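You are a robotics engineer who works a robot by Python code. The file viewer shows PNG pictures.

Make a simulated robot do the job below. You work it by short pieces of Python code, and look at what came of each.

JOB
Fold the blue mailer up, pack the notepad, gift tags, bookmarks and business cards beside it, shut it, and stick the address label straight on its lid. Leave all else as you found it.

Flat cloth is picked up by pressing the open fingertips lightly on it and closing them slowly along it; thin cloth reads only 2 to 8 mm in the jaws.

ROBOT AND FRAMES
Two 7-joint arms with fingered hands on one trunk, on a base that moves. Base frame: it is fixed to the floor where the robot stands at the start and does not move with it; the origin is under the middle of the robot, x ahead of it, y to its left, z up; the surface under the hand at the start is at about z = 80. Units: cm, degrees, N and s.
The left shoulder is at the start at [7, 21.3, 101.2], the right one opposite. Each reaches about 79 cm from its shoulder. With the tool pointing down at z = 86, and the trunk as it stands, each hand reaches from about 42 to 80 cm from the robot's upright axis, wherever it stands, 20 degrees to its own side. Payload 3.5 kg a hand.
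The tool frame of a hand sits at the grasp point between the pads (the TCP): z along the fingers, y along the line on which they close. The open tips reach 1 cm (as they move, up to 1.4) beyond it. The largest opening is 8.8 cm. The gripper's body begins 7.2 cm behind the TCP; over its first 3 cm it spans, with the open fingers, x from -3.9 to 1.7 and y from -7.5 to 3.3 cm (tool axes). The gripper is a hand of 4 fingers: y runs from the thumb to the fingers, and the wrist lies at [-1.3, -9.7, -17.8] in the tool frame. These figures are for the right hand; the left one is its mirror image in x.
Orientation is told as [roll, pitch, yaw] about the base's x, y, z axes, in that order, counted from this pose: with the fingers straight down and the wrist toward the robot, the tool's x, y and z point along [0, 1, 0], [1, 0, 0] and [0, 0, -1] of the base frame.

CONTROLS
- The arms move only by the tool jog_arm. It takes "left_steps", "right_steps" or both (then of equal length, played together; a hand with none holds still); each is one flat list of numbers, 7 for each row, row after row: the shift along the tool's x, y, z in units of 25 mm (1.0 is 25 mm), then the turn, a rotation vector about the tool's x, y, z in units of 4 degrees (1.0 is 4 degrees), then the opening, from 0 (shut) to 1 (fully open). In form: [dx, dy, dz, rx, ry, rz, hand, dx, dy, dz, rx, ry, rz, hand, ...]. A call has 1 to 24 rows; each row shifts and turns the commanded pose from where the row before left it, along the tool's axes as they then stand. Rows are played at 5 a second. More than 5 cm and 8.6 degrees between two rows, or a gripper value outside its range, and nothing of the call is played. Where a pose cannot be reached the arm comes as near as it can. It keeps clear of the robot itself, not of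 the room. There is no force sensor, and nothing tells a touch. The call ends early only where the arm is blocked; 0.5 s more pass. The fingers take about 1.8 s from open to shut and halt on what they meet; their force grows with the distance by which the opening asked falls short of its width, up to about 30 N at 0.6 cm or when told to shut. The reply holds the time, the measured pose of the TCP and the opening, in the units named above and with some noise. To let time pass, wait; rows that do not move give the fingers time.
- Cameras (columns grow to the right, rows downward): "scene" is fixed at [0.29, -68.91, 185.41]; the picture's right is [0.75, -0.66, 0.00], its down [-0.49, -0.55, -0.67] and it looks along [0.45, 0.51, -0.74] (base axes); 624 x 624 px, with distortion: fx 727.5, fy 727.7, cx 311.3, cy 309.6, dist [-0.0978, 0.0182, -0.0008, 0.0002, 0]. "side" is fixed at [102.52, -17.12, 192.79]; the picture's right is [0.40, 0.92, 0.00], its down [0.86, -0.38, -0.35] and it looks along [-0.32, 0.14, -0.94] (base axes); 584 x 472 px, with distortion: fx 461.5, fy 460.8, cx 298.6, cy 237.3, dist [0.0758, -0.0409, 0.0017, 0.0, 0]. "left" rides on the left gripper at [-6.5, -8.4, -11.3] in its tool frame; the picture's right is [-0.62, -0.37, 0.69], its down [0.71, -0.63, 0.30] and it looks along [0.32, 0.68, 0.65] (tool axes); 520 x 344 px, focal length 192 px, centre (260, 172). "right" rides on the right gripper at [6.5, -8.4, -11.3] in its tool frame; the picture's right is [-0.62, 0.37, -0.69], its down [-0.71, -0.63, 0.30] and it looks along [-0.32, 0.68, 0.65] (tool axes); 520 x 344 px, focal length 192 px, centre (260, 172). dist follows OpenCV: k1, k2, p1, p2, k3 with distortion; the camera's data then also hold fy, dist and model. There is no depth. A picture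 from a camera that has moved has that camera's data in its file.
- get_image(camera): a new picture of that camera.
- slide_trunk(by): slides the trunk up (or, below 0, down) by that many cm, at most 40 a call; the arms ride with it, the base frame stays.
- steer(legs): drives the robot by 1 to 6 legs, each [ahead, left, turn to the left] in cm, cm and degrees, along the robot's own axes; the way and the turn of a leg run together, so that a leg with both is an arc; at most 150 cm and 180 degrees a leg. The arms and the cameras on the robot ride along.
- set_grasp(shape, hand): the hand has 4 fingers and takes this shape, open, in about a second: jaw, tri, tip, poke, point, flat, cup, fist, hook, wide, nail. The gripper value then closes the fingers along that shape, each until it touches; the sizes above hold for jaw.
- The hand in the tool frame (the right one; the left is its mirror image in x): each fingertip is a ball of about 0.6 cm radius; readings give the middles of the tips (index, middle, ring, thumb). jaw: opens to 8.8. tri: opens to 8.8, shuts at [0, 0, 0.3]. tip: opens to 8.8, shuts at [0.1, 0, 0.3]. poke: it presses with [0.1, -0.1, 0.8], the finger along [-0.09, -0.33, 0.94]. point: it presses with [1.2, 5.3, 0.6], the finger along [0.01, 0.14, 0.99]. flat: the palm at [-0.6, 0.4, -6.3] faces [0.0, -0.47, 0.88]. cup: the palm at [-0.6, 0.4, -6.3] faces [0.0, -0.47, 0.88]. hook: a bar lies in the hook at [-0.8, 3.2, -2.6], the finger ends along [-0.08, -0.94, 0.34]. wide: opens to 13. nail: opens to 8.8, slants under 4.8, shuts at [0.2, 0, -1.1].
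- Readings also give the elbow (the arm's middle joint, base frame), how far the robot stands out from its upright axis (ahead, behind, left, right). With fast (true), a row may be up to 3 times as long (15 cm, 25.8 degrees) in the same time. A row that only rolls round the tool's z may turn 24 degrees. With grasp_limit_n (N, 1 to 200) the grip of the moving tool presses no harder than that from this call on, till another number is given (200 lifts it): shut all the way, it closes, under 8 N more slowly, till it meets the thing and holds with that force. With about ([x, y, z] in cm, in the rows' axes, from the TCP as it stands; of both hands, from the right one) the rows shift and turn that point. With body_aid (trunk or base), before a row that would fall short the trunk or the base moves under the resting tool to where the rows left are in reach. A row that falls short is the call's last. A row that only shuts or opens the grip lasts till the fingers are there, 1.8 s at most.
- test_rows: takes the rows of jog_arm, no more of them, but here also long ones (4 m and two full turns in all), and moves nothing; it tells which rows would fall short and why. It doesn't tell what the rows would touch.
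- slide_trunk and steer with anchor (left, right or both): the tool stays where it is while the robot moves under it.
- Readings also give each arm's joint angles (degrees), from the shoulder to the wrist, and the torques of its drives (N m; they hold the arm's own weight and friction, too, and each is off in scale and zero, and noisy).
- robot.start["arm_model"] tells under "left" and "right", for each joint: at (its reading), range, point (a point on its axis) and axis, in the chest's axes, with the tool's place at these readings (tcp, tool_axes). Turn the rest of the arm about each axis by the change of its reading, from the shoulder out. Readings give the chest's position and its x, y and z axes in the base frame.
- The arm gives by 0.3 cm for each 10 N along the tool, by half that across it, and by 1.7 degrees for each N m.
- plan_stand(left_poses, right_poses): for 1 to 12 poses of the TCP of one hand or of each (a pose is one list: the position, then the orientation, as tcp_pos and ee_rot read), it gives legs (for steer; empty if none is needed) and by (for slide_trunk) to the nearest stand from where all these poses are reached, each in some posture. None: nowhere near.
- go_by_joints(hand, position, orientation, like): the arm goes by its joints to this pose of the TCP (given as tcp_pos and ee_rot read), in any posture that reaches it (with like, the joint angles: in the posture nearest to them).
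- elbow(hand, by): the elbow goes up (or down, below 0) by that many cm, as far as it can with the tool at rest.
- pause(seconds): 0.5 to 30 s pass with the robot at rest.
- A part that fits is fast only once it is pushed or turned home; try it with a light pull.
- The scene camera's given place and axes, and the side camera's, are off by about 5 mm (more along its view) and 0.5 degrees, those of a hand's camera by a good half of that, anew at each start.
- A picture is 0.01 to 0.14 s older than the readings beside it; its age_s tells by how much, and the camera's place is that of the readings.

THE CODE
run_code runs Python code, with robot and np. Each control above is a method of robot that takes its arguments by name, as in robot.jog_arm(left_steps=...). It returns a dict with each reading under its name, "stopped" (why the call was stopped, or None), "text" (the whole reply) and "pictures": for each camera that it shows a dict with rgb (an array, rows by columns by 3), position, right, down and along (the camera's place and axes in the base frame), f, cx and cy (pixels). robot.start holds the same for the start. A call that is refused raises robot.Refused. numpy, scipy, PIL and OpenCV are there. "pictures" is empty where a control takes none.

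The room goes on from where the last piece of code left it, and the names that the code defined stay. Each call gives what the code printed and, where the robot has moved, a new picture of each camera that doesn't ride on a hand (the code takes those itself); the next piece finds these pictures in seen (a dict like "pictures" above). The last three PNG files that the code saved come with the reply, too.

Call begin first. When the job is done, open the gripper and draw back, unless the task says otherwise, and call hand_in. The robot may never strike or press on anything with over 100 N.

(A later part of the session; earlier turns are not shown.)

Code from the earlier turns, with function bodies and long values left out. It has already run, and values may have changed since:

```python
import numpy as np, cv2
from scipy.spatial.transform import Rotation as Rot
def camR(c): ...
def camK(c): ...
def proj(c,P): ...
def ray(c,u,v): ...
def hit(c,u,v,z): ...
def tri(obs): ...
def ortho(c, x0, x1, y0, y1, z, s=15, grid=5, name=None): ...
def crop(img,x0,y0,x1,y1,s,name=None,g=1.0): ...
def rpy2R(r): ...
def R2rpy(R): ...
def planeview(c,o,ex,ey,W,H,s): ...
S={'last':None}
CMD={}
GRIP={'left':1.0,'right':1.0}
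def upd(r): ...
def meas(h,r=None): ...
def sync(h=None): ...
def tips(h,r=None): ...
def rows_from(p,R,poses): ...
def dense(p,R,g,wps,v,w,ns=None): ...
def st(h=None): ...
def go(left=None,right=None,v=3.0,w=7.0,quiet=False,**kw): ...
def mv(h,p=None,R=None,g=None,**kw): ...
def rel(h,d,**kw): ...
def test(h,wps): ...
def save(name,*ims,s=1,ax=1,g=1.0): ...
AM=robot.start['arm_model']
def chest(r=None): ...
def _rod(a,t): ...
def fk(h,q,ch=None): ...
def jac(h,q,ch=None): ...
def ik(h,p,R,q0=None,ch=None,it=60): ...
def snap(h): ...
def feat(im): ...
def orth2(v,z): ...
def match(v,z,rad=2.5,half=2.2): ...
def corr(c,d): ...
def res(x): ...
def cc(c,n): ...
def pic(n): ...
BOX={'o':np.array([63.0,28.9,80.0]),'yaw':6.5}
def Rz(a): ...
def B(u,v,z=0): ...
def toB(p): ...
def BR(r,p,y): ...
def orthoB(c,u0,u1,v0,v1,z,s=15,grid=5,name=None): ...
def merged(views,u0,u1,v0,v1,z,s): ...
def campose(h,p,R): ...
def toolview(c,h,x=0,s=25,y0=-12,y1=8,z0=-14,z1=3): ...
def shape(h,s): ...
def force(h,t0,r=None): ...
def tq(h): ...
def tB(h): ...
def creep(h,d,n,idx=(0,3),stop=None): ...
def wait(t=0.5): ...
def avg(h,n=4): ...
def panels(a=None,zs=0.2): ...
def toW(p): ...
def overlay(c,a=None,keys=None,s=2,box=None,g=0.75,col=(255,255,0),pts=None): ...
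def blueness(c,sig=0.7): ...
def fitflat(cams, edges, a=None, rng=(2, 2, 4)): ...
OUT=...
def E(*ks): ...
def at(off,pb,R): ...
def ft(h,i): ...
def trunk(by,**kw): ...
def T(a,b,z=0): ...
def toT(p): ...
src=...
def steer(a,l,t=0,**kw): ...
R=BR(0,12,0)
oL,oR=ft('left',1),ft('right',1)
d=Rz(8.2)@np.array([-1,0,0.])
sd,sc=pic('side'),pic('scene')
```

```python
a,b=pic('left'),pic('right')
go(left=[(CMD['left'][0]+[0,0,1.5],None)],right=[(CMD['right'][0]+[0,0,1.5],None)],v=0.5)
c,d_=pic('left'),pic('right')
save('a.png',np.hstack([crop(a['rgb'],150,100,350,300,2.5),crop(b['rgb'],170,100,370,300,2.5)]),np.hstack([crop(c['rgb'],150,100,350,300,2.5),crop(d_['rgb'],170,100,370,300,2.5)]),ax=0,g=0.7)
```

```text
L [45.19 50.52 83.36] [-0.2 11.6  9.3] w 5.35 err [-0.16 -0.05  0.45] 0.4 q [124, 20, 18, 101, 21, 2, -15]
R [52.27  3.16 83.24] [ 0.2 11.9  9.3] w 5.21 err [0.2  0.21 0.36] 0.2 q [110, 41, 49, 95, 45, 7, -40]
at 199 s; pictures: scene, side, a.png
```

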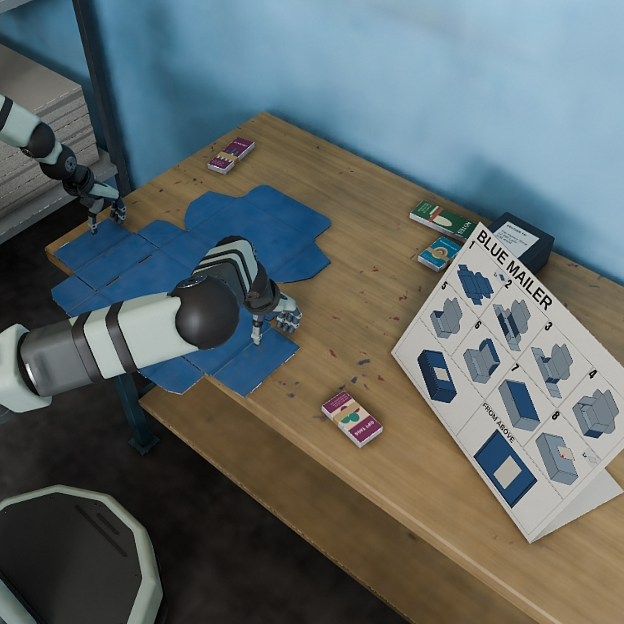

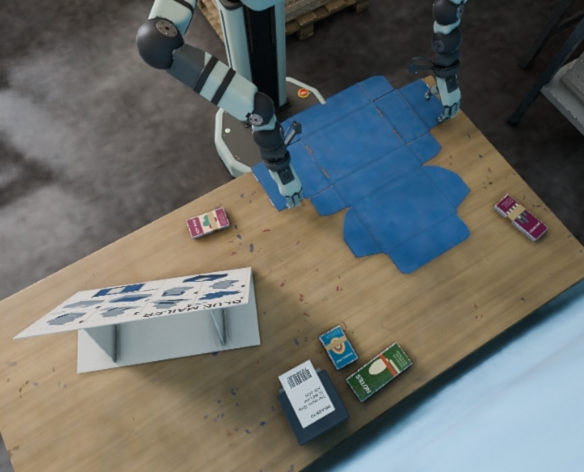

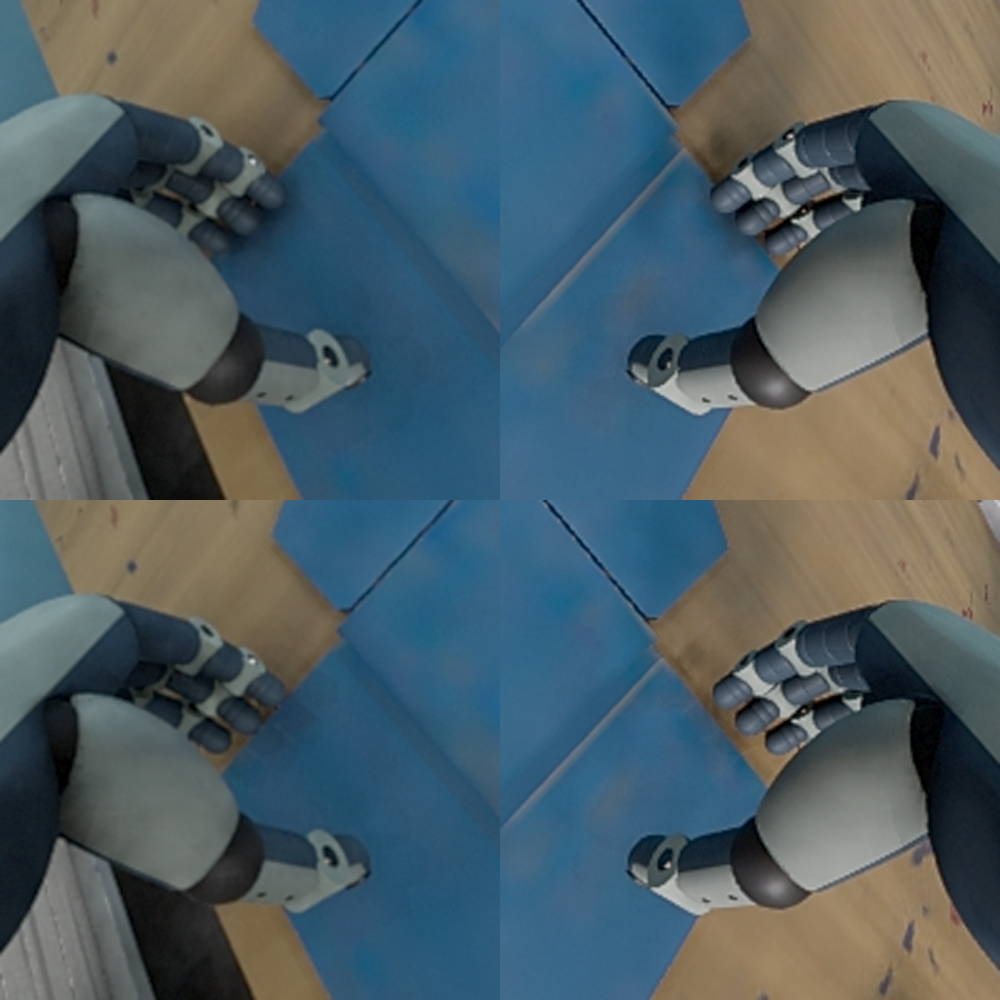

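```python
src=r'''
def resync(hs=('left','right'),n=4):
    P={h:[] for h in hs};Q={h:[] for h in hs}
    for i in range(n):
        wait(0.5)
        for h in hs: p,R=meas(h); P[h].append(p); Q[h].append(R)
    for h in hs: CMD[h]=(np.mean(P[h],0),Rot.from_matrix(np.array(Q[h])).mean().as_matrix())
def press(h,F=10,n=12,step=0.2,d=(0,0,-1)):
    t0=tq(h); e0=meas(h)[0]-CMD[h][0]; D=Rz(BOX['yaw'])@np.array(d,float)
    for i in range(n):
        mv(h,CMD[h][0]+D*step,quiet=True); f=-force(h,t0)@np.array(d,float); e=-(meas(h)[0]-CMD[h][0]-e0)@D
        if f>F or e>F/10+0.3: break
    print('press',h,'steps',i+1,'F',round(f,1),'give',round(e,2),'tips z',tB(h)[:,2])
'''
open('lib7.py','a').write(src); exec(src)
go(left=[(CMD['left'][0]+[0,0,6],None)],right=[(CMD['right'][0]+[0,0,6],None)],quiet=True)
steer(-7,0); resync()
sd,sc=pic('side'),pic('scene'); fitflat([sd,sc],E('KL','KR','Li','Ri','T','WL','WR'))
go(left=[(B(3,5,7),BR(0,0,-75),0.85),(B(3,5,1.8),None)]); press('left',10)
shape('right','nail')
R=BR(0,-25,10)
go(right=[(B(-17,-10,8),R,0.5)]); wait(); off=ft('right',3)
go(right=[(at(off,(-18,-6,3),R),R),(at(off,(-17.6,-6,-0.85),R),R)]); print(tB('right'))
save('a.png',overlay(pic('right'),s=1.5,box=(0,0,520,344)))
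```

```text
steer None [-11.86, 19.78, 7.2]
box moved [0.04 0.   0.01] score 0.57 {'o': array([44.37, 26.23, 80.  ]), 'yaw': np.float64(7.8999624236221475)}
L [46.73 31.65 81.73] [ -0.4   0.  -67.1] w 7.6 err [ 0.07  0.06 -0.07] 0.4 q [103, 6, 23, 61, -15, -32, -68]
press left steps 6 F 10.2 give 0.75 tips z [0.92 1.   1.26 0.91]
NOTE None ['right hand out of reach, approached as far as the arm can: row 7 (row 7: joint 4 at its end (1 is at the shoulder); short by 2.9 cm and 5.0 degrees)']
L [46.93 31.52 81.29] [  0.   -0.4 -67.2] w 7.09 err [ 0.27 -0.07  0.69] 0.4 q [101, 5, 23, 59, -15, -32, -68]
R [31.34 12.27 88.09] [  0.4 -19.6  16.6] w 4.43 err [ 2.43 -1.72  0.09] 5.5 q [110, 21, 48, 144, 80, 68, 31]
Traceback (most recent call last):
  File "code33", line 23, in <module>
    go(right=[(B(-17,-10,8),R,0.5)]); wait(); off=ft('right',3)
    ~~^^^^^^^^^^^^^^^^^^^^^^^^^^^^^^
RuntimeError: stopped
at 214 s; pictures: scene, side
```

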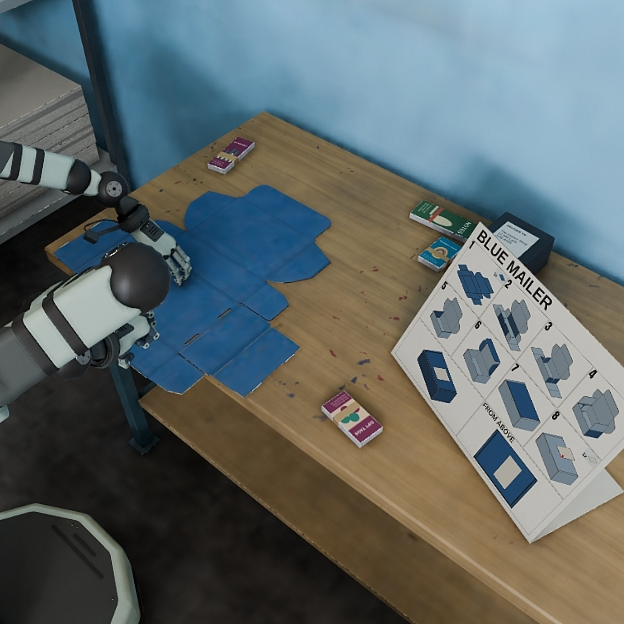

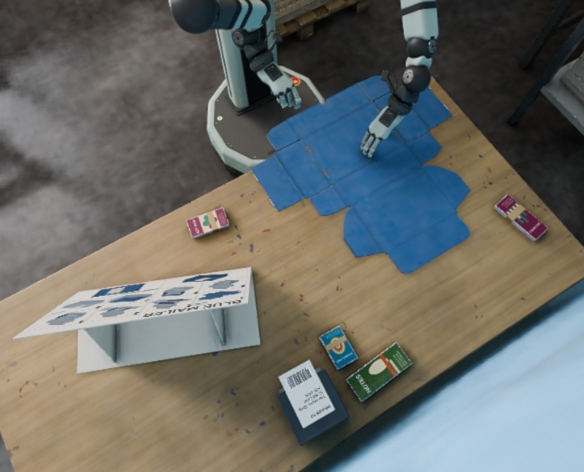

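```python
src=r'''
_go=go if '_go' not in globals() else _go
def testw(W):
    a={}
    for h,wps in W.items():
        D,_=dense(*CMD[h],GRIP[h],wps,400,170)
        if len(D)>24: D=[D[i] for i in np.linspace(0,len(D)-1,24).round().astype(int)]
        a[h]=D
    n=max(len(d) for d in a.values())
    r=robot.test_rows(**{h+'_steps':[float(x) for row in rows_from(*CMD[h],D+[D[-1]]*(n-len(D))) for x in row] for h,D in a.items()})
    return '\n'.join(l for l in r['text'].split('\n') if 'fingertips' not in l)
def go(left=None,right=None,check=True,**kw):
    W={h:x for h,x in (('left',left),('right',right)) if x is not None}
    if check and any(wp[1] is not None or (wp[0] is not None and np.linalg.norm(np.array(wp[0])-CMD[h][0])>1) for h in W for wp in W[h]):
        t=testw(W)
        if 'every row is in reach' not in t or 'short' in t: raise RuntimeError('not played: '+t)
    return _go(left=left,right=right,**kw)
'''
open('lib8.py','w').write(src); exec(src)
for yaw in (10,25,40):
    R=BR(0,-22,yaw); off=ft('right',3)
    print(yaw,testw({'right':[(at(off,(-17.8,-6,4),R),R),(at(off,(-17.6,-6,-0.85),R),R),(at(off,(-15,-6,-0.85),R),R),(at(off,(-9,-6,7),R),R),(at(off,(-3,-6,6),R),R)]}), ik('right',at(off,(-17.8,-6,4),R),R))
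```

```text
10 right hand would fall short: row 1, 2 (row 1: the arm would meet the robot's body; short by 1.8 cm and 1.0 degrees; another posture of the arm reaches the last pose; with body_aid the robot looks for a place from which the rows are in reach) (array([110.59, -23.  ,  29.48, 132.63,  84.  ,  61.9 ,  76.2 ]), np.float64(0.3480224572521383))
25 every row is in reach (array([108.21, -23.  ,  20.26, 133.54,  84.  ,  79.91,  76.15]), np.float64(2.2347077840745952))
40 right hand would fall short: row 1, 2, 3 (row 1: joint 4 at its end (1 is at the shoulder); short by 8.5 cm and 29.0 degrees; another posture of the arm reaches the last pose; with body_aid the robot looks for a place from which the rows are in reach) (array([104.22, -23.  ,   4.92, 130.76,  84.  ,  98.44,  87.45]), np.float64(8.883345742033722))
at 214 s; pictures: scene, side
```

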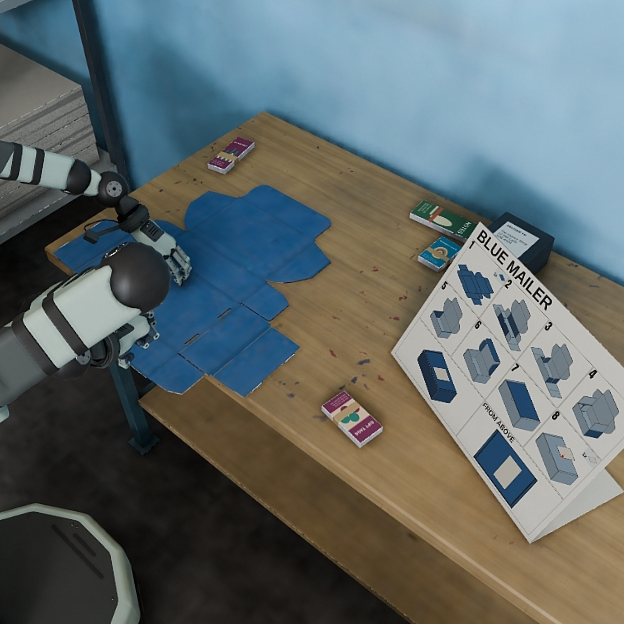

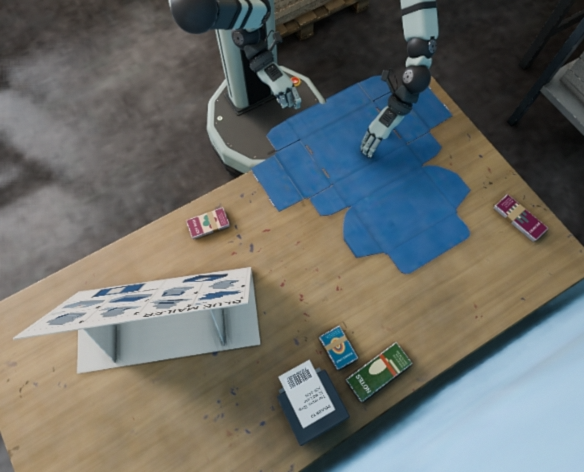

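```python
R=BR(0,-22,25); off=ft('right',3)
go(right=[(at(off,(-17.8,-6,4),R),R),(at(off,(-17.6,-6,-0.9),R),R)]); print(tB('right'))
go(right=[(at(off,(-14.8,-6,-0.9),R),R)],v=1); print(tB('right'))
def Fpt(th,r=6.6,n=-0.78,v=-6):
    t=np.radians(th); return (-8.25-r*np.cos(t)+n*np.sin(t),v,0.15+r*np.sin(t)+n*np.cos(t))
go(right=[(at(off,Fpt(t),R),R) for t in (5,15,25,35,45)],v=1); print(tB('right'))
a=overlay(pic('left'),dict(F=45),['F','FL','FR'],s=1.3,box=(0,0,520,344))
go(right=[(at(off,Fpt(t),R),R) for t in (35,25,15,5,-2)],v=1); wait(1)
save('a.png',a,overlay(pic('left'),dict(F=20),['F','FL','FR'],s=1.3,box=(0,0,520,344)))
```

```text
R [30.28 19.55 79.38] [  0.2 -22.1  32.8] w 4.43 err [-0.19  0.12  0.26] 0.2 q [92, 20, 19, 126, -60, 63, -100]
[[-12.82  -3.63   1.4 ]
 [-16.15  -6.29   2.83]
 [-16.07  -7.64   3.42]
 [-17.77  -5.86  -0.65]]
R [33.07 20.02 79.18] [  0.3 -22.   32.6] w 4.41 err [-0.17  0.2   0.06] 0.3 q [96, 22, 23, 122, -40, 60, -83]
[[ -9.98  -3.55   1.19]
 [-13.32  -6.2    2.63]
 [-13.24  -7.56   3.22]
 [-15.02  -5.8   -0.98]]
R [34.42 19.88 84.42] [  0.1 -22.1  32.8] w 4.4 err [-0.14 -0.12  0.13] 0.1 q [107, 27, 30, 128, -17, 58, -67]
[[ -8.67  -3.87   6.44]
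 [-12.01  -6.52   7.87]
 [-11.93  -7.88   8.47]
 [-13.54  -6.19   4.26]]
R [33.28 20.03 79.25] [  0.1 -22.1  32.8] w 4.32 err [0.06 0.21 0.09] 0.1 q [97, 22, 23, 122, -39, 60, -82]
at 224 s; pictures: scene, side, a.png
```

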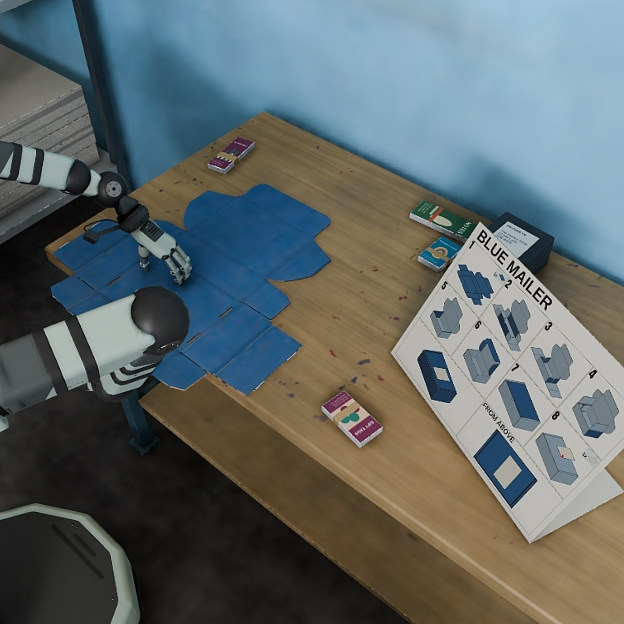

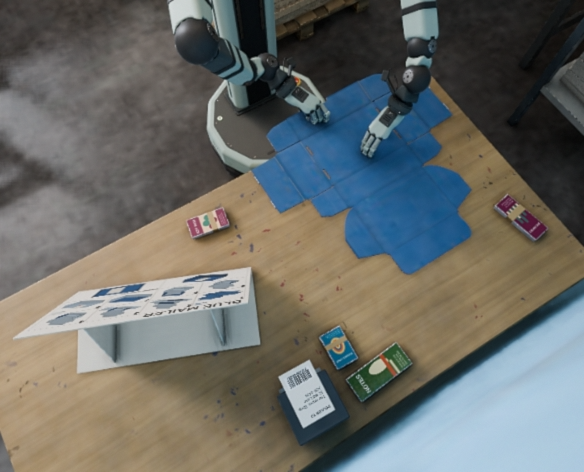

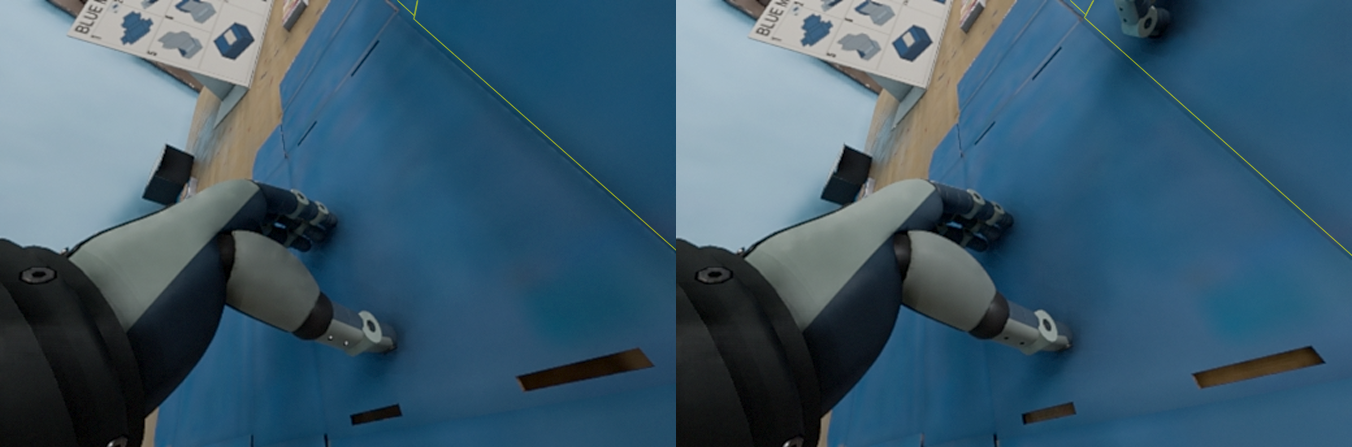

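```python
rel('left',[0,0,-0.3],quiet=True)
sd,sc=pic('side'),pic('scene'); fitflat([sd,sc],E('KL','KR','Li','Ri','T','WL','WR'))
go(right=[(at(off,Fpt(t),R),R) for t in (5,15,25,35,45,55,65)],v=1); a=overlay(pic('side'),dict(F=65),s=3,box=(240,50,460,220))
go(right=[(at(off,Fpt(t),R),R) for t in (75,85,95,105,115,125)],v=1); wait(1); print(tB('right')); b=overlay(pic('side'),dict(F=125),s=3,box=(240,50,460,220))
go(right=[(at(off,Fpt(t),R),R) for t in (115,105,95,85)]+[(at(off,(-11,-6,12),R),R),(at(off,(-11,-16,13),R),R)],v=1.5); wait(1)
c=overlay(pic('side'),dict(F=90),s=3,box=(240,50,460,220)); d_=overlay(pic('right'),dict(F=90),s=1.25,box=(0,0,520,344))
save('a.png',np.hstack([a,b]),np.hstack([c,np.pad(d_,((0,80),(0,10),(0,0)))]),ax=0)
```

```text
box moved [ 0.24 -0.01  0.74] score 0.54 {'o': array([44.61, 26.22, 80.  ]), 'yaw': np.float64(8.638501830231057)}
R [36.56 20.11 85.74] [  0.2 -22.2  32.8] w 4.39 err [-0.04  0.02 -0.08] 0.3 q [110, 28, 32, 125, -9, 54, -60]
R [43.05 21.1  86.25] [  0.4 -22.1  32.6] w 4.39 err [-0.12  0.01  0.23] 0.4 q [111, 25, 36, 112, -1, 41, -53]
[[-0.24 -3.82  8.26]
 [-3.61 -6.44  9.69]
 [-3.55 -7.8  10.27]
 [-5.05 -6.05  6.31]]
R [39.01 10.32 92.99] [  0.3 -22.1  32.7] w 4.39 err [ 0.17  0.   -0.03] 0.3 q [131, 52, 27, 131, 1, 33, -66]
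at 236 s; pictures: scene, side, a.png
```

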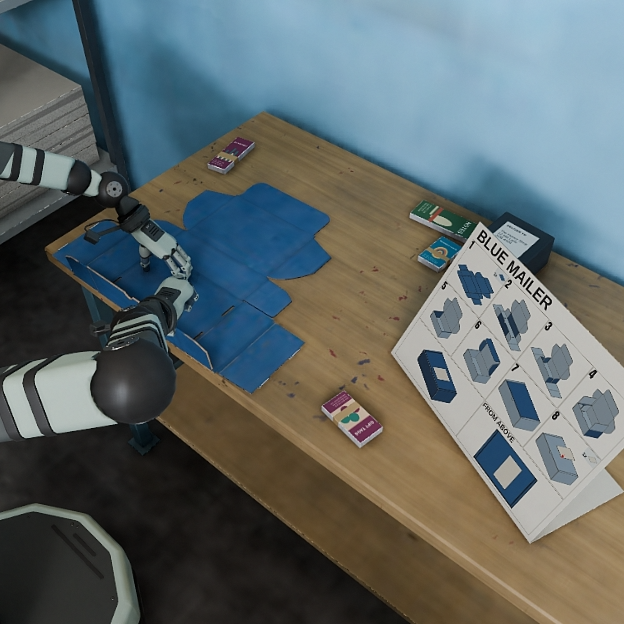

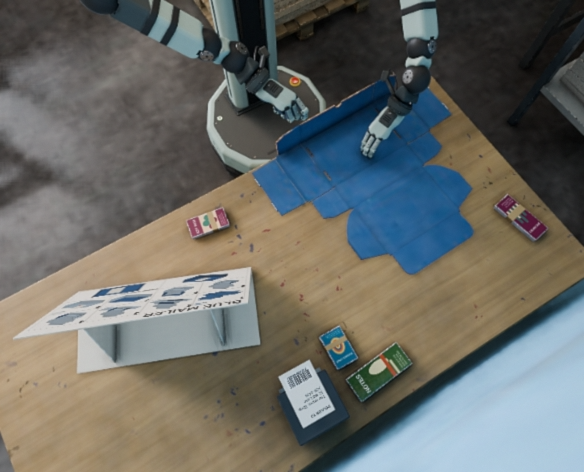

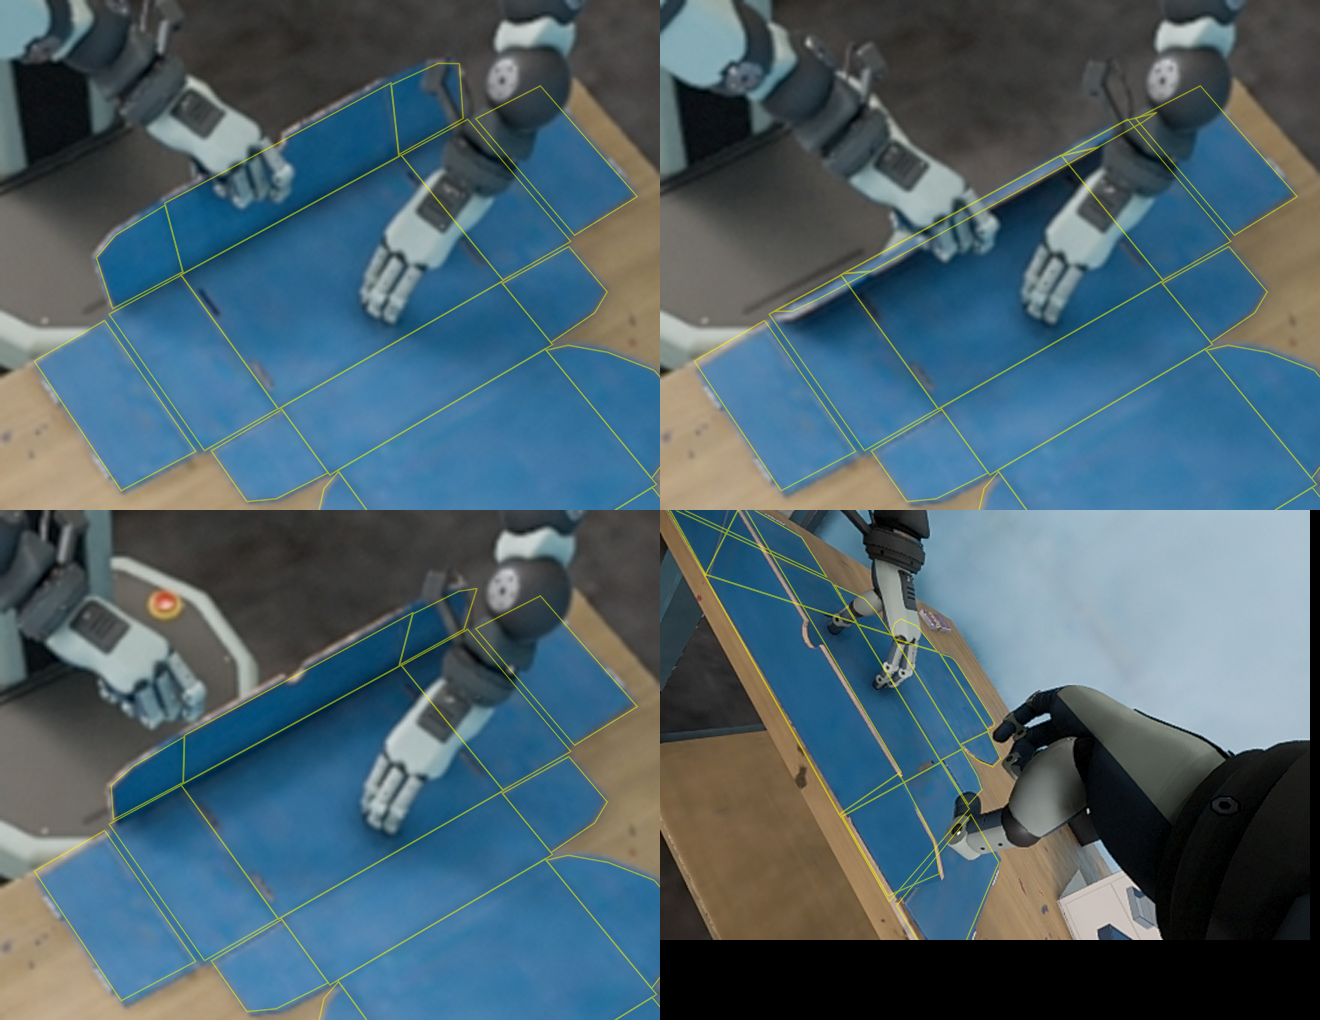

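```python
sd,sc=pic('side'),pic('scene'); fitflat([sd,sc],E('KL','KR','Li','Ri','T','WL','WR'))
a=pic('right'); wait(20); b=pic('right')
def ovs(c,key,angs,keys,base=None,**kw):
    ims=[overlay(c,dict(base or {},**{key:t}),keys,col=col,**kw).astype(int) for t,col in zip(angs,[(255,255,0),(255,0,0),(0,255,0)])]
    raw=overlay(c,None,[],**kw).astype(int)
    return np.clip(raw+sum(i-raw for i in ims),0,255).astype(np.uint8)
save('a.png',ovs(a,'F',(90,80,100),['F','FR'],s=2.2,box=(20,20,300,344)),ovs(b,'F',(90,80,100),['F','FR'],s=2.2,box=(20,20,300,344)))
print(toT(BOX['o']))
```

```text
box moved [ 0.27 -0.12  1.1 ] score 0.55 {'o': array([44.88, 26.1 , 80.  ]), 'yaw': np.float64(9.740743076391055)}
[  7.65 -32.32   0.  ]
at 256 s; pictures: scene, side, a.png
```

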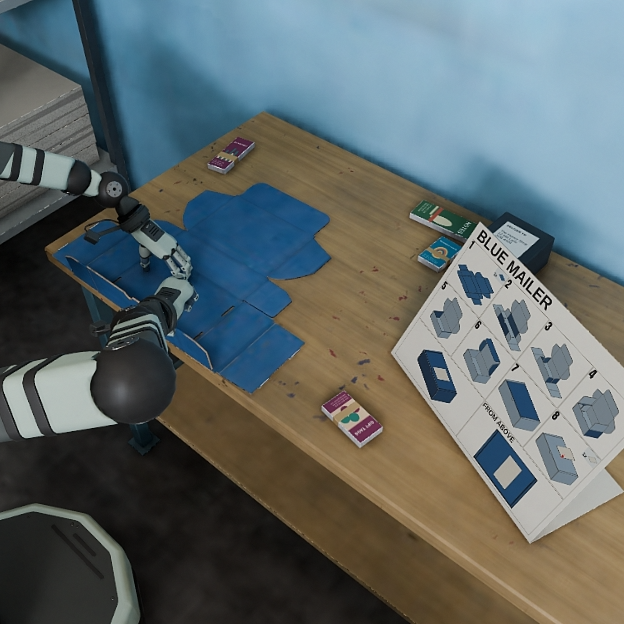

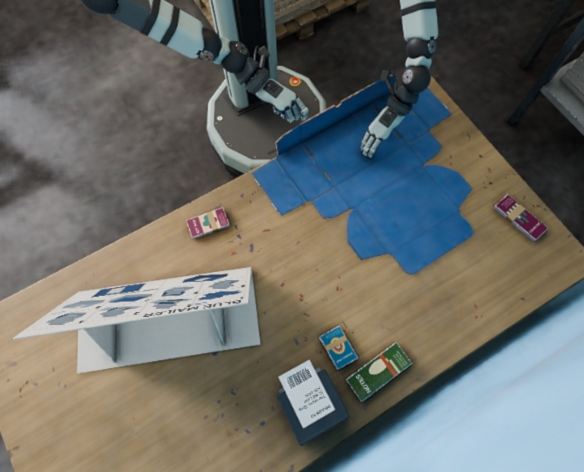

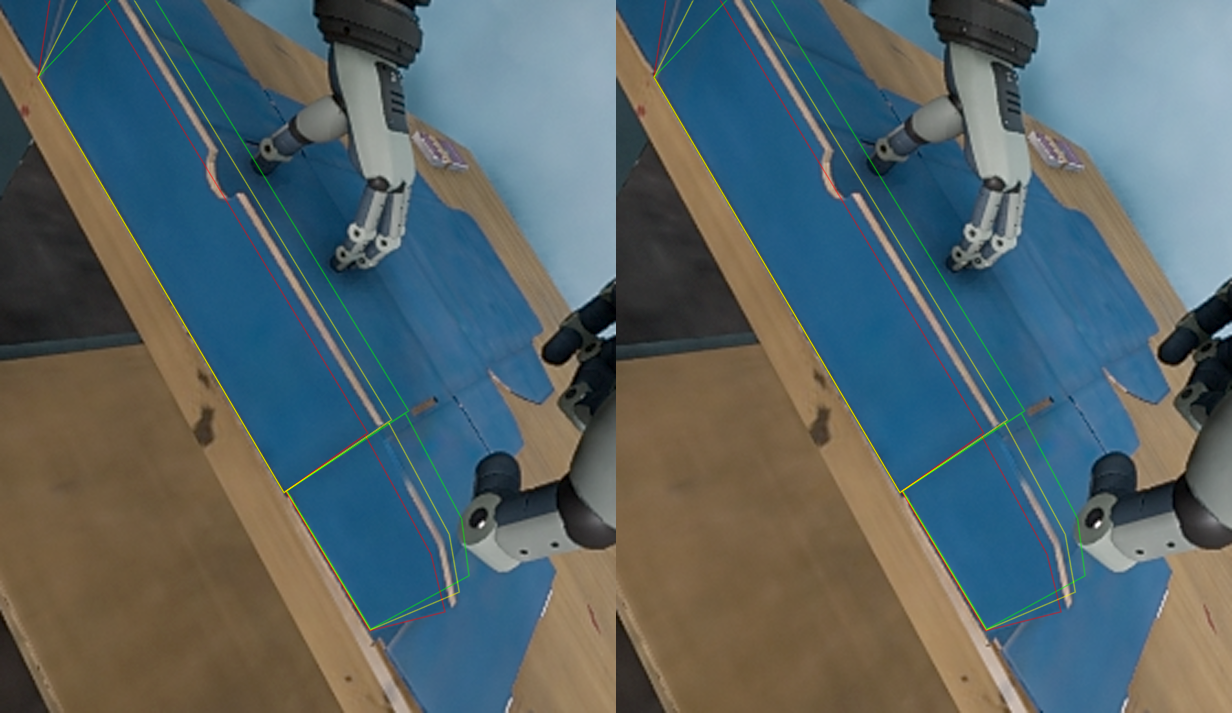

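```python
src=r'''
def _chain(pts,r,step=0.9):
    out=[]
    for a,b in zip(pts[:-1],pts[1:]):
        a=np.array(a,float);b=np.array(b,float)
        for t in np.linspace(0,1,max(2,int(np.linalg.norm(b-a)/step)+1))[:-1]: out.append([*(a+(b-a)*t),r])
    return out
def handsph(h,sh='jaw',g=1.0):
    L=[]
    def add(n,ss): L.extend([(n,s) for s in ss])
    for x in (-2.4,-1,0.4): add('palm',[[x,2.2,-6.6,1.2],[x,0.3,-7.8,1.4],[x,-1.6,-8.9,1.6]])
    add('palm',[[-1.8,-3.6,-9.9,2.1],[-0.5,-3.6,-9.9,2.1]])
    for s,r in ((5.8,3.3),(3,3.5),(0,4.2)): add('wrist',[[-1.3,-9.7+.605*s,-17.8+.796*s,r]])
    add('cam',[[6.8,-9.0,-11.9,1.9],[4.5,-8.5,-13.5,1.0]])
    def fing(n,pts): add(n,_chain(pts,0.7)); add(n+'tip',[[*pts[-1],0.62]])
    def thumb(pts): add('thumb',[[*pts[0],1.4],[*((np.array(pts[0])+pts[1])/2),1.3]]); fing('thumb',pts[1:])
    yt=0.6+4.4*g; I=lambda a,b,c:np.interp(yt,[0.6,1.9,5],[a,b,c])
    curl=lambda x:[(x,2.3,-6.2),(x,2.4,-2.7),(x,0.3,-2.7),(x,-0.5,-4.0)]
    if sh in('jaw','tip'):
        for n,x,xb,dz in (('idx',0.5,0.6,0),('mid',-0.9,-1.0,0),('ring',-2.3,-2.6,-.3)):
            if sh=='tip' and n!='idx': fing(n,curl(xb)); continue
            fing(n,[(xb,2.3,-6.2),(xb,I(2.7,3.6,5.1),I(-2.2,-2.3,-3)+dz),(x,I(1.8,3.0,5.5),I(-.6,-.7,-1.1)+dz),(x,yt,0.3+dz)])
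        thumb([(0,-2.3,-6.8),(0,I(-2.7,-3.1,-3.9),-4),(0,I(-1.6,-2.7,-4.9),-1.2),(0,-yt,0.15)])
    if sh=='nail':
        fing('idx',[(.6,2.3,-6.2),(.3,yt+2.2,-3.1),(.2,yt+1.4,-1.4),(.1,yt,-1.1)]); fing('mid',curl(-.9)); fing('ring',curl(-2.3))
        thumb([(0,-2.3,-6.8),(0,-yt-1.2,-4.2),(0,-yt-1.5,-1.4),(0,-yt,-1.1)])
    if sh=='flat':
        for n,xb,t in (('idx',.6,(0.9,7.9,-1.8)),('mid',-1,(-0.9,8.7,-1.4)),('ring',-2.6,(-2.8,7.9,-1.7))): fing(n,[(xb,2.6,-6.2),t])
        thumb([(1,-1,-7),(2.2,1.2,-5.3),(3.7,4.6,-3.9)])
    if sh=='point':
        fing('idx',[(.6,2.4,-6.2),(1,4.8,-2.9),(1.2,5.5,-0.1)]); fing('mid',curl(-.9)); fing('ring',curl(-2.3)); thumb([(.5,-1.8,-6.8),(1,-.2,-3.9),(1.4,1.7,-2.3),(1.6,2.9,-2.4)])
    if sh=='poke':
        fing('idx',[(.6,2.3,-6.2),(.4,1.4,-2.3),(0.2,0.4,0.3)]); fing('mid',curl(-.9)); fing('ring',curl(-2.3)); thumb([(0,-2.3,-6.8),(.5,-2.7,-3.8),(.8,-.8,-2.3),(1,.2,-2.5)])
    A=np.array([s for n,s in L],float)
    if h=='left': A[:,0]*=-1
    return np.array([n for n,s in L]),A
def polydist(q,X):
    n=np.cross(q[1]-q[0],q[2]-q[1]); n/=np.linalg.norm(n); dn=(X-q[0])@n; ins=np.ones(len(X),bool); de=np.full(len(X),1e9)
    for i in range(len(q)):
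        a,b=q[i],q[(i+1)%len(q)]; e=b-a; ins&=(np.cross(e,X-a)@n>=0)
        t=np.clip((X-a)@e/(e@e),0,1); de=np.minimum(de,np.linalg.norm(X-a-t[:,None]*e,axis=1))
    return np.where(ins,abs(dn),de)
def hsB(h,p,R,sh,g):
    n,A=handsph(h,sh,g); return n,toB(p+A[:,:3]@R.T),A[:,3]
def clear(h,p,R,sh,g,a,thr=0.5,table=True):
    n,X,r=hsB(h,p,R,sh,g); out=[]
    D={k:polydist(q,X)-r-0.13 for k,q in panels(a).items() if k!='floor'}
    if table: D['tab']=X[:,2]-r
    for k,d in D.items():
        parts={}
        for i in np.where(d<thr)[0]: parts[n[i]]=min(parts.get(n[i],9),d[i])
        if parts: out.append(k+':'+','.join('%s%.1f'%x for x in sorted(parts.items(),key=lambda x:x[1])[:3]))
    return ' '.join(out)
def hh(L,R_):
    n1,X1,r1=hsB('left',*L);n2,X2,r2=hsB('right',*R_); d=np.linalg.norm(X1[:,None]-X2[None],axis=2)-r1[:,None]-r2[None]; i,j=np.unravel_index(d.argmin(),d.shape); return round(d.min(),1),str(n1[i]),str(n2[j])
def unit(v): v=np.array(v,float); return v/np.linalg.norm(v)
def aim(t1,b1,t2,b2):
    # tool direction t1 goes exactly to box direction b1, t2 as near as may be to b2
    def fr(a,b): a=unit(a); b=unit(np.array(b,float)-a*(np.array(b,float)@a)); return np.array([a,b,np.cross(a,b)]).T
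    return Rz(BOX['yaw'])@fr(b1,b2)@fr(t1,t2).T
def stand(u,v,hd,z): 
    p=B(u,v,0); p[2]=z; return p,Rz(BOX['yaw']+hd)
def standnow(): c=toB(S['last']['chest position']); return c[0],c[1],S['last']['robot x, y, heading'][2]-BOX['yaw'],c[2]+80
SEEDS=[[120,30,20,90,0,0,-30],[100,80,20,90,0,-40,-60],[60,60,0,80,0,-60,-60],[110,10,20,70,20,-30,20],[30,30,0,90,0,-40,-120]]
def ikpath(h,poses,ch,seeds=SEEDS):
    best=None; lo,hi=np.array(AM[h]['range']).T
    for s in seeds:
        q=s;Q=[];Er=[]
        for p,R in poses:
            q,e=ik(h,p,R,q,ch,it=40); Q.append(q);Er.append(e)
        m=min(np.minimum(np.array(Q)-lo,hi-np.array(Q)).min(),30); sc=max(Er)*20-m
        if best is None or sc<best[0]: best=(sc,max(Er),m,np.array(Q))
    return best[1:]
'''
open('lib9.py','w').write(src); exec(src)
fF,nF=(0,.79,.61),(0,-.61,.79)
def Kpt(th,r,n,v):
    t=np.radians(th); return (8.25+r*np.cos(t)-n*np.sin(t),v,0.2+r*np.sin(t)+n*np.cos(t))
offM=np.array([0.9,8.7,-1.4])
plan=[(15,9,(0,-.93,-.36),(0,0,-1)),(30,8.5,(-.15,-.96,-.2),(0,0,-1)),(50,8,(-.3,-.94,-.15),(-.3,0,-1)),(70,7.5,(-.3,-.93,-.2),(-1,0,-.7)),(90,7,(-.25,-.92,-.3),(-1,0,-.4)),(110,6.5,(-.15,-.9,-.4),(-1,0,-.5)),(134,6.5,(0,-.87,-.5),(-1,0,-.8))]
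poses=[]
for th,r,f,n in plan:
    R=aim(fF,f,nF,n); p=at(offM,Kpt(th,r,-0.78,8),R); poses.append((p,R)); print(th,(R2rpy(R)-[0,0,BOX['yaw']]).round(),clear('left',p,R,'flat',1,dict(F=86,K=th)))
for sp in ((-46,0,0,113),(-46,8,-15,113),(-44,15,-25,113),(-46,8,-15,103),(-42,20,-35,108)):
    e,m,Q=ikpath('left',poses,stand(*sp)); print(sp,round(e,2),round(m),Q[[0,2,4,6]].round().astype(int).tolist())
print(standnow())
```

```text
15 [  0. -17. -90.] K:idx-0.6,idxtip-0.6,mid0.5 KL:idx0.4,thumb0.5 lid:ring-0.7,mid-0.7,idx-0.4 WL:ring-0.8,mid-0.2,idx0.1
30 [  0. -26. -99.] K:idxtip-0.7,idx-0.7,midtip0.3 KL:thumb-0.6,idx-0.2 lid:idx-0.5,mid-0.4,idxtip0.0 WL:palm-1.0,mid-0.7,idx-0.4
50 [-18. -27. -97.] K:idx-0.4,idxtip-0.1,midtip0.0 KL:thumb-0.0,idx0.1 lid:idx-0.5,idxtip0.0,midtip0.0 WL:idx-0.8,palm-0.3,mid0.5
70 [-56. -10. -77.] K:midtip0.0,mid0.2,idxtip0.3 lid:idx-0.8,idxtip-0.2,midtip0.1 WL:idx-0.6,thumb0.1,palm0.2
90 [-66.   4. -69.] K:midtip0.0,mid0.2,idxtip0.3 lid:idxtip-0.6,thumbtip-0.5,idx-0.3 WL:thumb-0.8,thumbtip-0.6,idx0.3
110 [-59.   6. -65.] K:midtip0.0,idxtip0.2,ringtip0.2 lid:idxtip-0.1,idx0.1,thumbtip0.4 WL:thumb0.3,thumbtip0.4
134 [-46.   5. -60.] K:ringtip-0.1,midtip0.0,ring0.2 lid:idxtip0.3
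(-46, 0, 0, 113) 9.09 4 [[74, 12, 58, 11, 17, -79, -126], [75, 12, 59, 9, 39, -99, -141], [75, 13, 56, 11, 0, -111, -47], [107, 32, 21, 81, -23, -56, -42]]
(-46, 8, -15, 113) 1.2 9 [[84, 36, 40, 48, -24, -54, -91], [70, 23, 64, 11, -3, -96, -101], [87, 40, 60, 55, 30, -83, -70], [90, 62, 69, 97, 35, -39, -70]]
(-44, 15, -25, 113) 0.0 30 [[94, 47, 31, 71, -21, -37, -94], [76, 44, 55, 48, -28, -73, -80], [93, 55, 48, 78, -4, -67, -42], [116, 63, 30, 111, 8, -29, -54]]
(-46, 8, -15, 103) 0.01 23 [[104, 40, 28, 63, -25, -52, -84], [84, 35, 60, 36, -20, -90, -77], [103, 48, 51, 70, 4, -83, -39], [130, 57, 31, 105, 13, -47, -49]]
(-42, 20, -35, 108) 0.0 19 [[114, 63, 25, 93, -7, -28, -100], [98, 61, 38, 77, -20, -58, -86], [111, 71, 40, 97, 6, -58, -43], [129, 82, 35, 125, 27, -21, -51]]
(np.float64(-57.054639340713884), np.float64(3.3465793883633674), np.float64(-2.5407430763910552), np.float64(113.11))
at 256 s; pictures: none, as the robot has not moved
```

```python
go(left=[(CMD['left'][0]+[0,0,9],None),(B(2,22,14),BR(0,0,-70))],quiet=True)
shape('right','jaw'); resync()
R=BR(0,0,0)
go(right=[(B(-8.7,3,13),R,0.45),(B(-8.7,3,4.8),R)]); 
mv('right',g=0,grasp_limit_n=20); wait(); print(S['last']['right_fingertips'])
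go(right=[(B(-7.5,3,10.8),R)],v=1); wait()
a=pic('left'); save('a.png',overlay(a,dict(F=86),['floor','K','KL','lid','WL'],s=1.6,box=(0,0,520,344)))
```

```text
R [35.8  27.37 84.66] [-0.1 -0.1  9.5] w 3.93 err [ 0.   -0.22 -0.14] 0.3 q [119, -8, 46, 105, 48, 19, 18]
R [35.76 27.32 84.68] [-0.1 -0.1  9.6] w 0.0 err [-0.04 -0.27 -0.12] 0.2 q [119, -8, 46, 106, 48, 19, 18]
[[0.54, 0.4, 0.14], [-0.97, 0.39, 0.29], [-2.39, 0.48, -0.02], [0.1, -0.56, 0.19]]
R [36.88 27.59 90.87] [0.  0.1 9.6] w 0.0 err [-0.1  -0.2   0.07] 0.2 q [127, -4, 50, 106, 50, 10, 15]
at 269 s; pictures: scene, side, a.png
```

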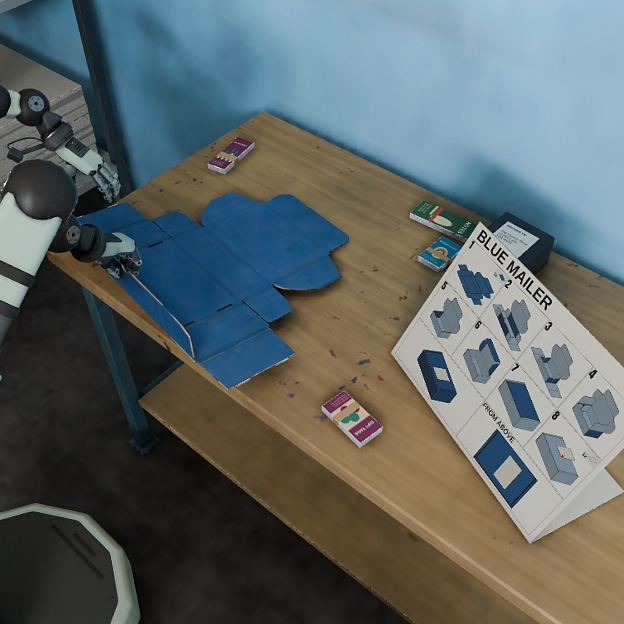

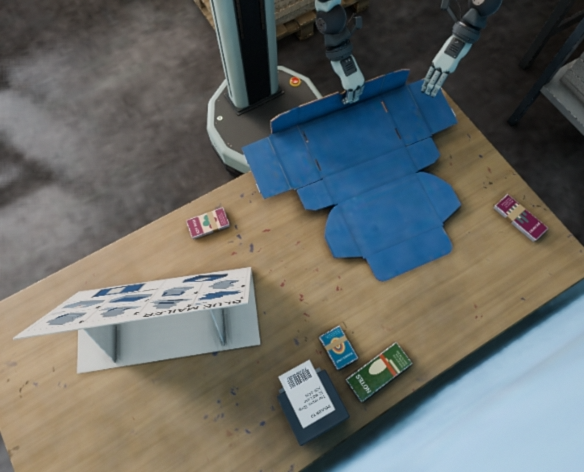

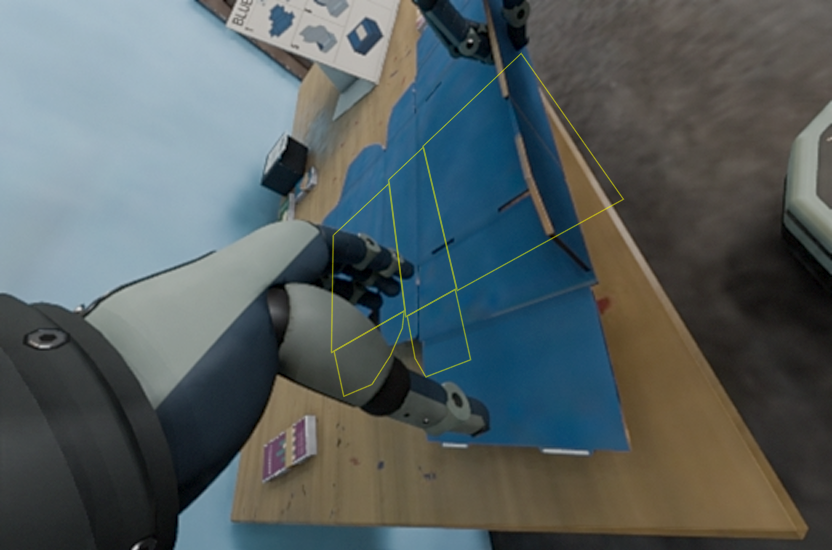

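```python
def gridcrop(c,x0,y0,x1,y1,s,step=20,g=0.8):
    im=crop(c['rgb'],x0,y0,x1,y1,s,g=g); ov=im.copy()
    for x in range(-(-x0//step)*step,x1,step): X=int((x-x0+.5)*s); cv2.line(ov,(X,0),(X,4000),(255,255,0)); cv2.putText(im,str(x),(X+2,12),0,.4,(255,255,255))
    for y in range(-(-y0//step)*step,y1,step): Y=int((y-y0+.5)*s); cv2.line(ov,(0,Y),(4000,Y),(255,255,0)); cv2.putText(im,str(y),(2,Y-2),0,.4,(255,255,255))
    return cv2.addWeighted(im,.85,ov,.15,0)
sd,sc=pic('side'),pic('scene')
save('a.png',gridcrop(sd,230,60,480,290,3),gridcrop(sc,70,170,360,400,3))
```

```text
at 269 s; pictures: a.png
```

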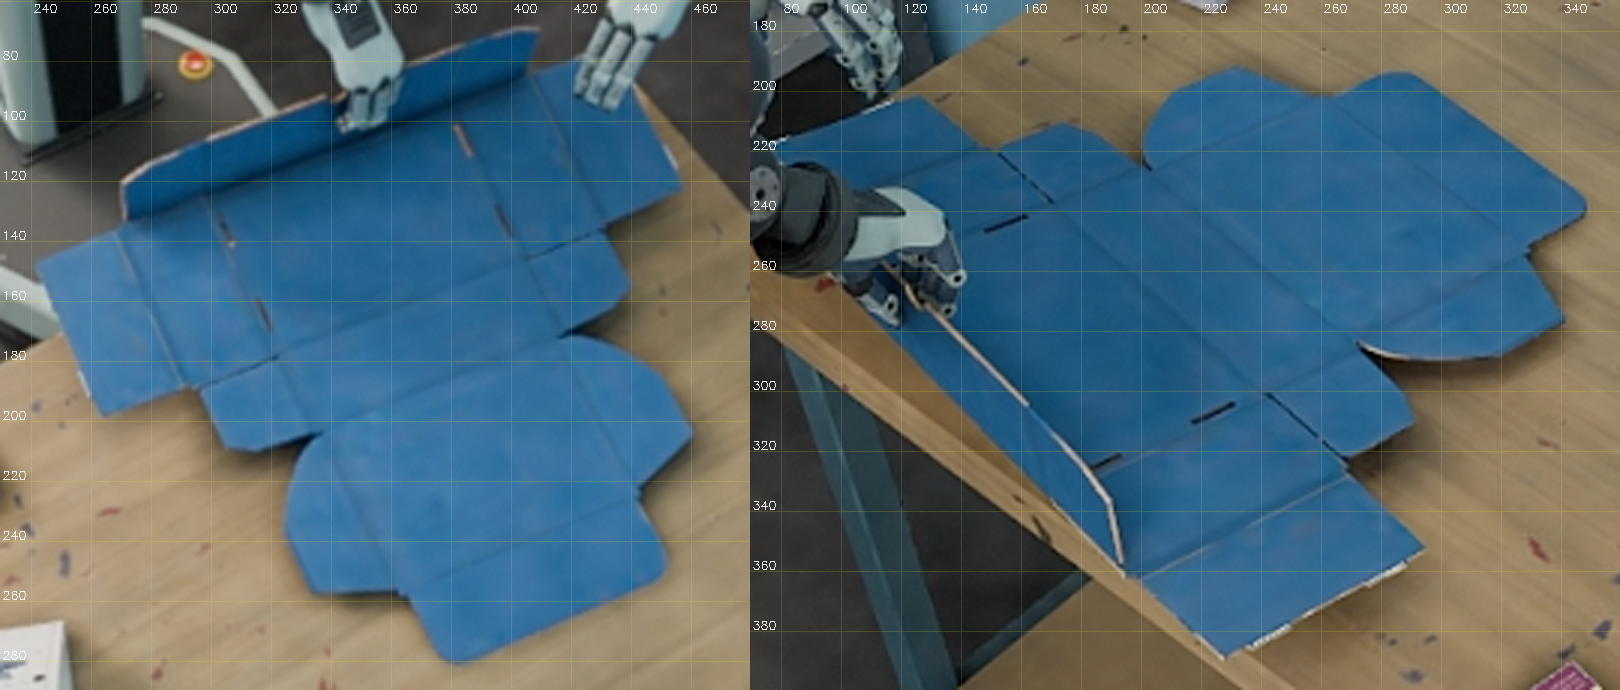

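```python
def px(x,y,x0,y0,s,xo=0): return ((x-xo)/s+x0-0.5,y/s+y0-0.5)
pr={'Ri back':((104,416),(1425,549)),'Ri front':((37,260),(1224,658)),'KR far':((226,446),(1414,423)),'WR far':((311,593),(1564,321)),'R notch':((322,433),(1358,344)),'L notch':((560,336),(1150,168)),'WL far':((693,435),(1236,67)),'Li back':((683,185),(922,96)),'floor BR':((276,356),(1267,393)),'floor BL':((527,258),(1053,203)),'lid far R':((406,595),(1529,248))}
for k,(a,b) in pr.items():
    p,e=tri([(sd,*px(*a,230,60,3)),(sc,*px(*b,70,170,3,750))]); print(k,p,toT(p),e)
```

```text
Ri back [52.42 -3.84 83.65] [ 10.84 -63.03   3.65] [0.09, 0.09]
Ri front [37.46 -3.99 86.41] [ -3.99 -61.05   6.41] [0.22, 0.22]
KR far [58.91  4.88 82.99] [ 18.51 -55.32   2.99] [0.05, 0.05]
WR far [73.45  6.41 81.29] [ 33.12 -55.88   1.29] [0.04, 0.04]
R notch [60.95 13.12 82.56] [ 21.7  -47.46   2.56] [0.1, 0.1]
L notch [60.84 36.56 82.83] [ 24.93 -24.25   2.83] [0.06, 0.06]
WL far [73.48 43.3  81.29] [ 38.4  -19.38   1.29] [0.0, 0.0]
Li back [52.17 53.39 84.19] [18.76 -6.35  4.19] [0.2, 0.2]
floor BR [53.06 12.31 83.95] [ 13.78 -47.14   3.95] [0.04, 0.04]
floor BL [53.04 37.13 83.79] [ 17.29 -22.57   3.79] [0.09, 0.09]
lid far R [76.76 13.7  80.96] [ 37.43 -49.14   0.96] [0.05, 0.05]
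at 269 s; pictures: none, as the robot has not moved
```

```python
for u,pit in ((-2.8,0),(-2.8,-8),(-3.5,0)):
    print(u,pit,clear('right',B(u,3,1.2),BR(0,pit,5),'jaw',0.45,dict(F=86,K=134),table=False))
go(right=[([42.2,27.7,91.3],[0,0,21])],v=0.8,w=2)
steer(16.5,12.5,-20,anchor='right'); st()
```

```text
-2.8 0 lid:wrist-1.3,palm-0.4,ring0.3 T:wrist-2.6
-2.8 -8 lid:palm0.1 T:wrist0.2
-3.5 0 lid:wrist-0.6,palm0.1 T:wrist-2.1
R [42.17 27.56 91.28] [-0.3  0.  21.1] w 0.0 err [-0.03 -0.14 -0.02] 0.3 q [125, 1, 45, 97, 37, 7, -8]
steer None [4.09, 31.96, -11.9]
L [65.91 39.86 93.96] [ -0.1  -0.1 -80. ] w 7.57 err [ 0.19 -0.59 -0.03] 0.5 q [126, 26, 13, 77, -15, -42, -72]
R [41.65 27.97 91.4 ] [-0.1  0.2 21.2] w 0.0 err [-0.55  0.27  0.1 ] 0.3 q [134, -1, 56, 130, 38, 22, 1]
at 276 s; pictures: scene, side
```

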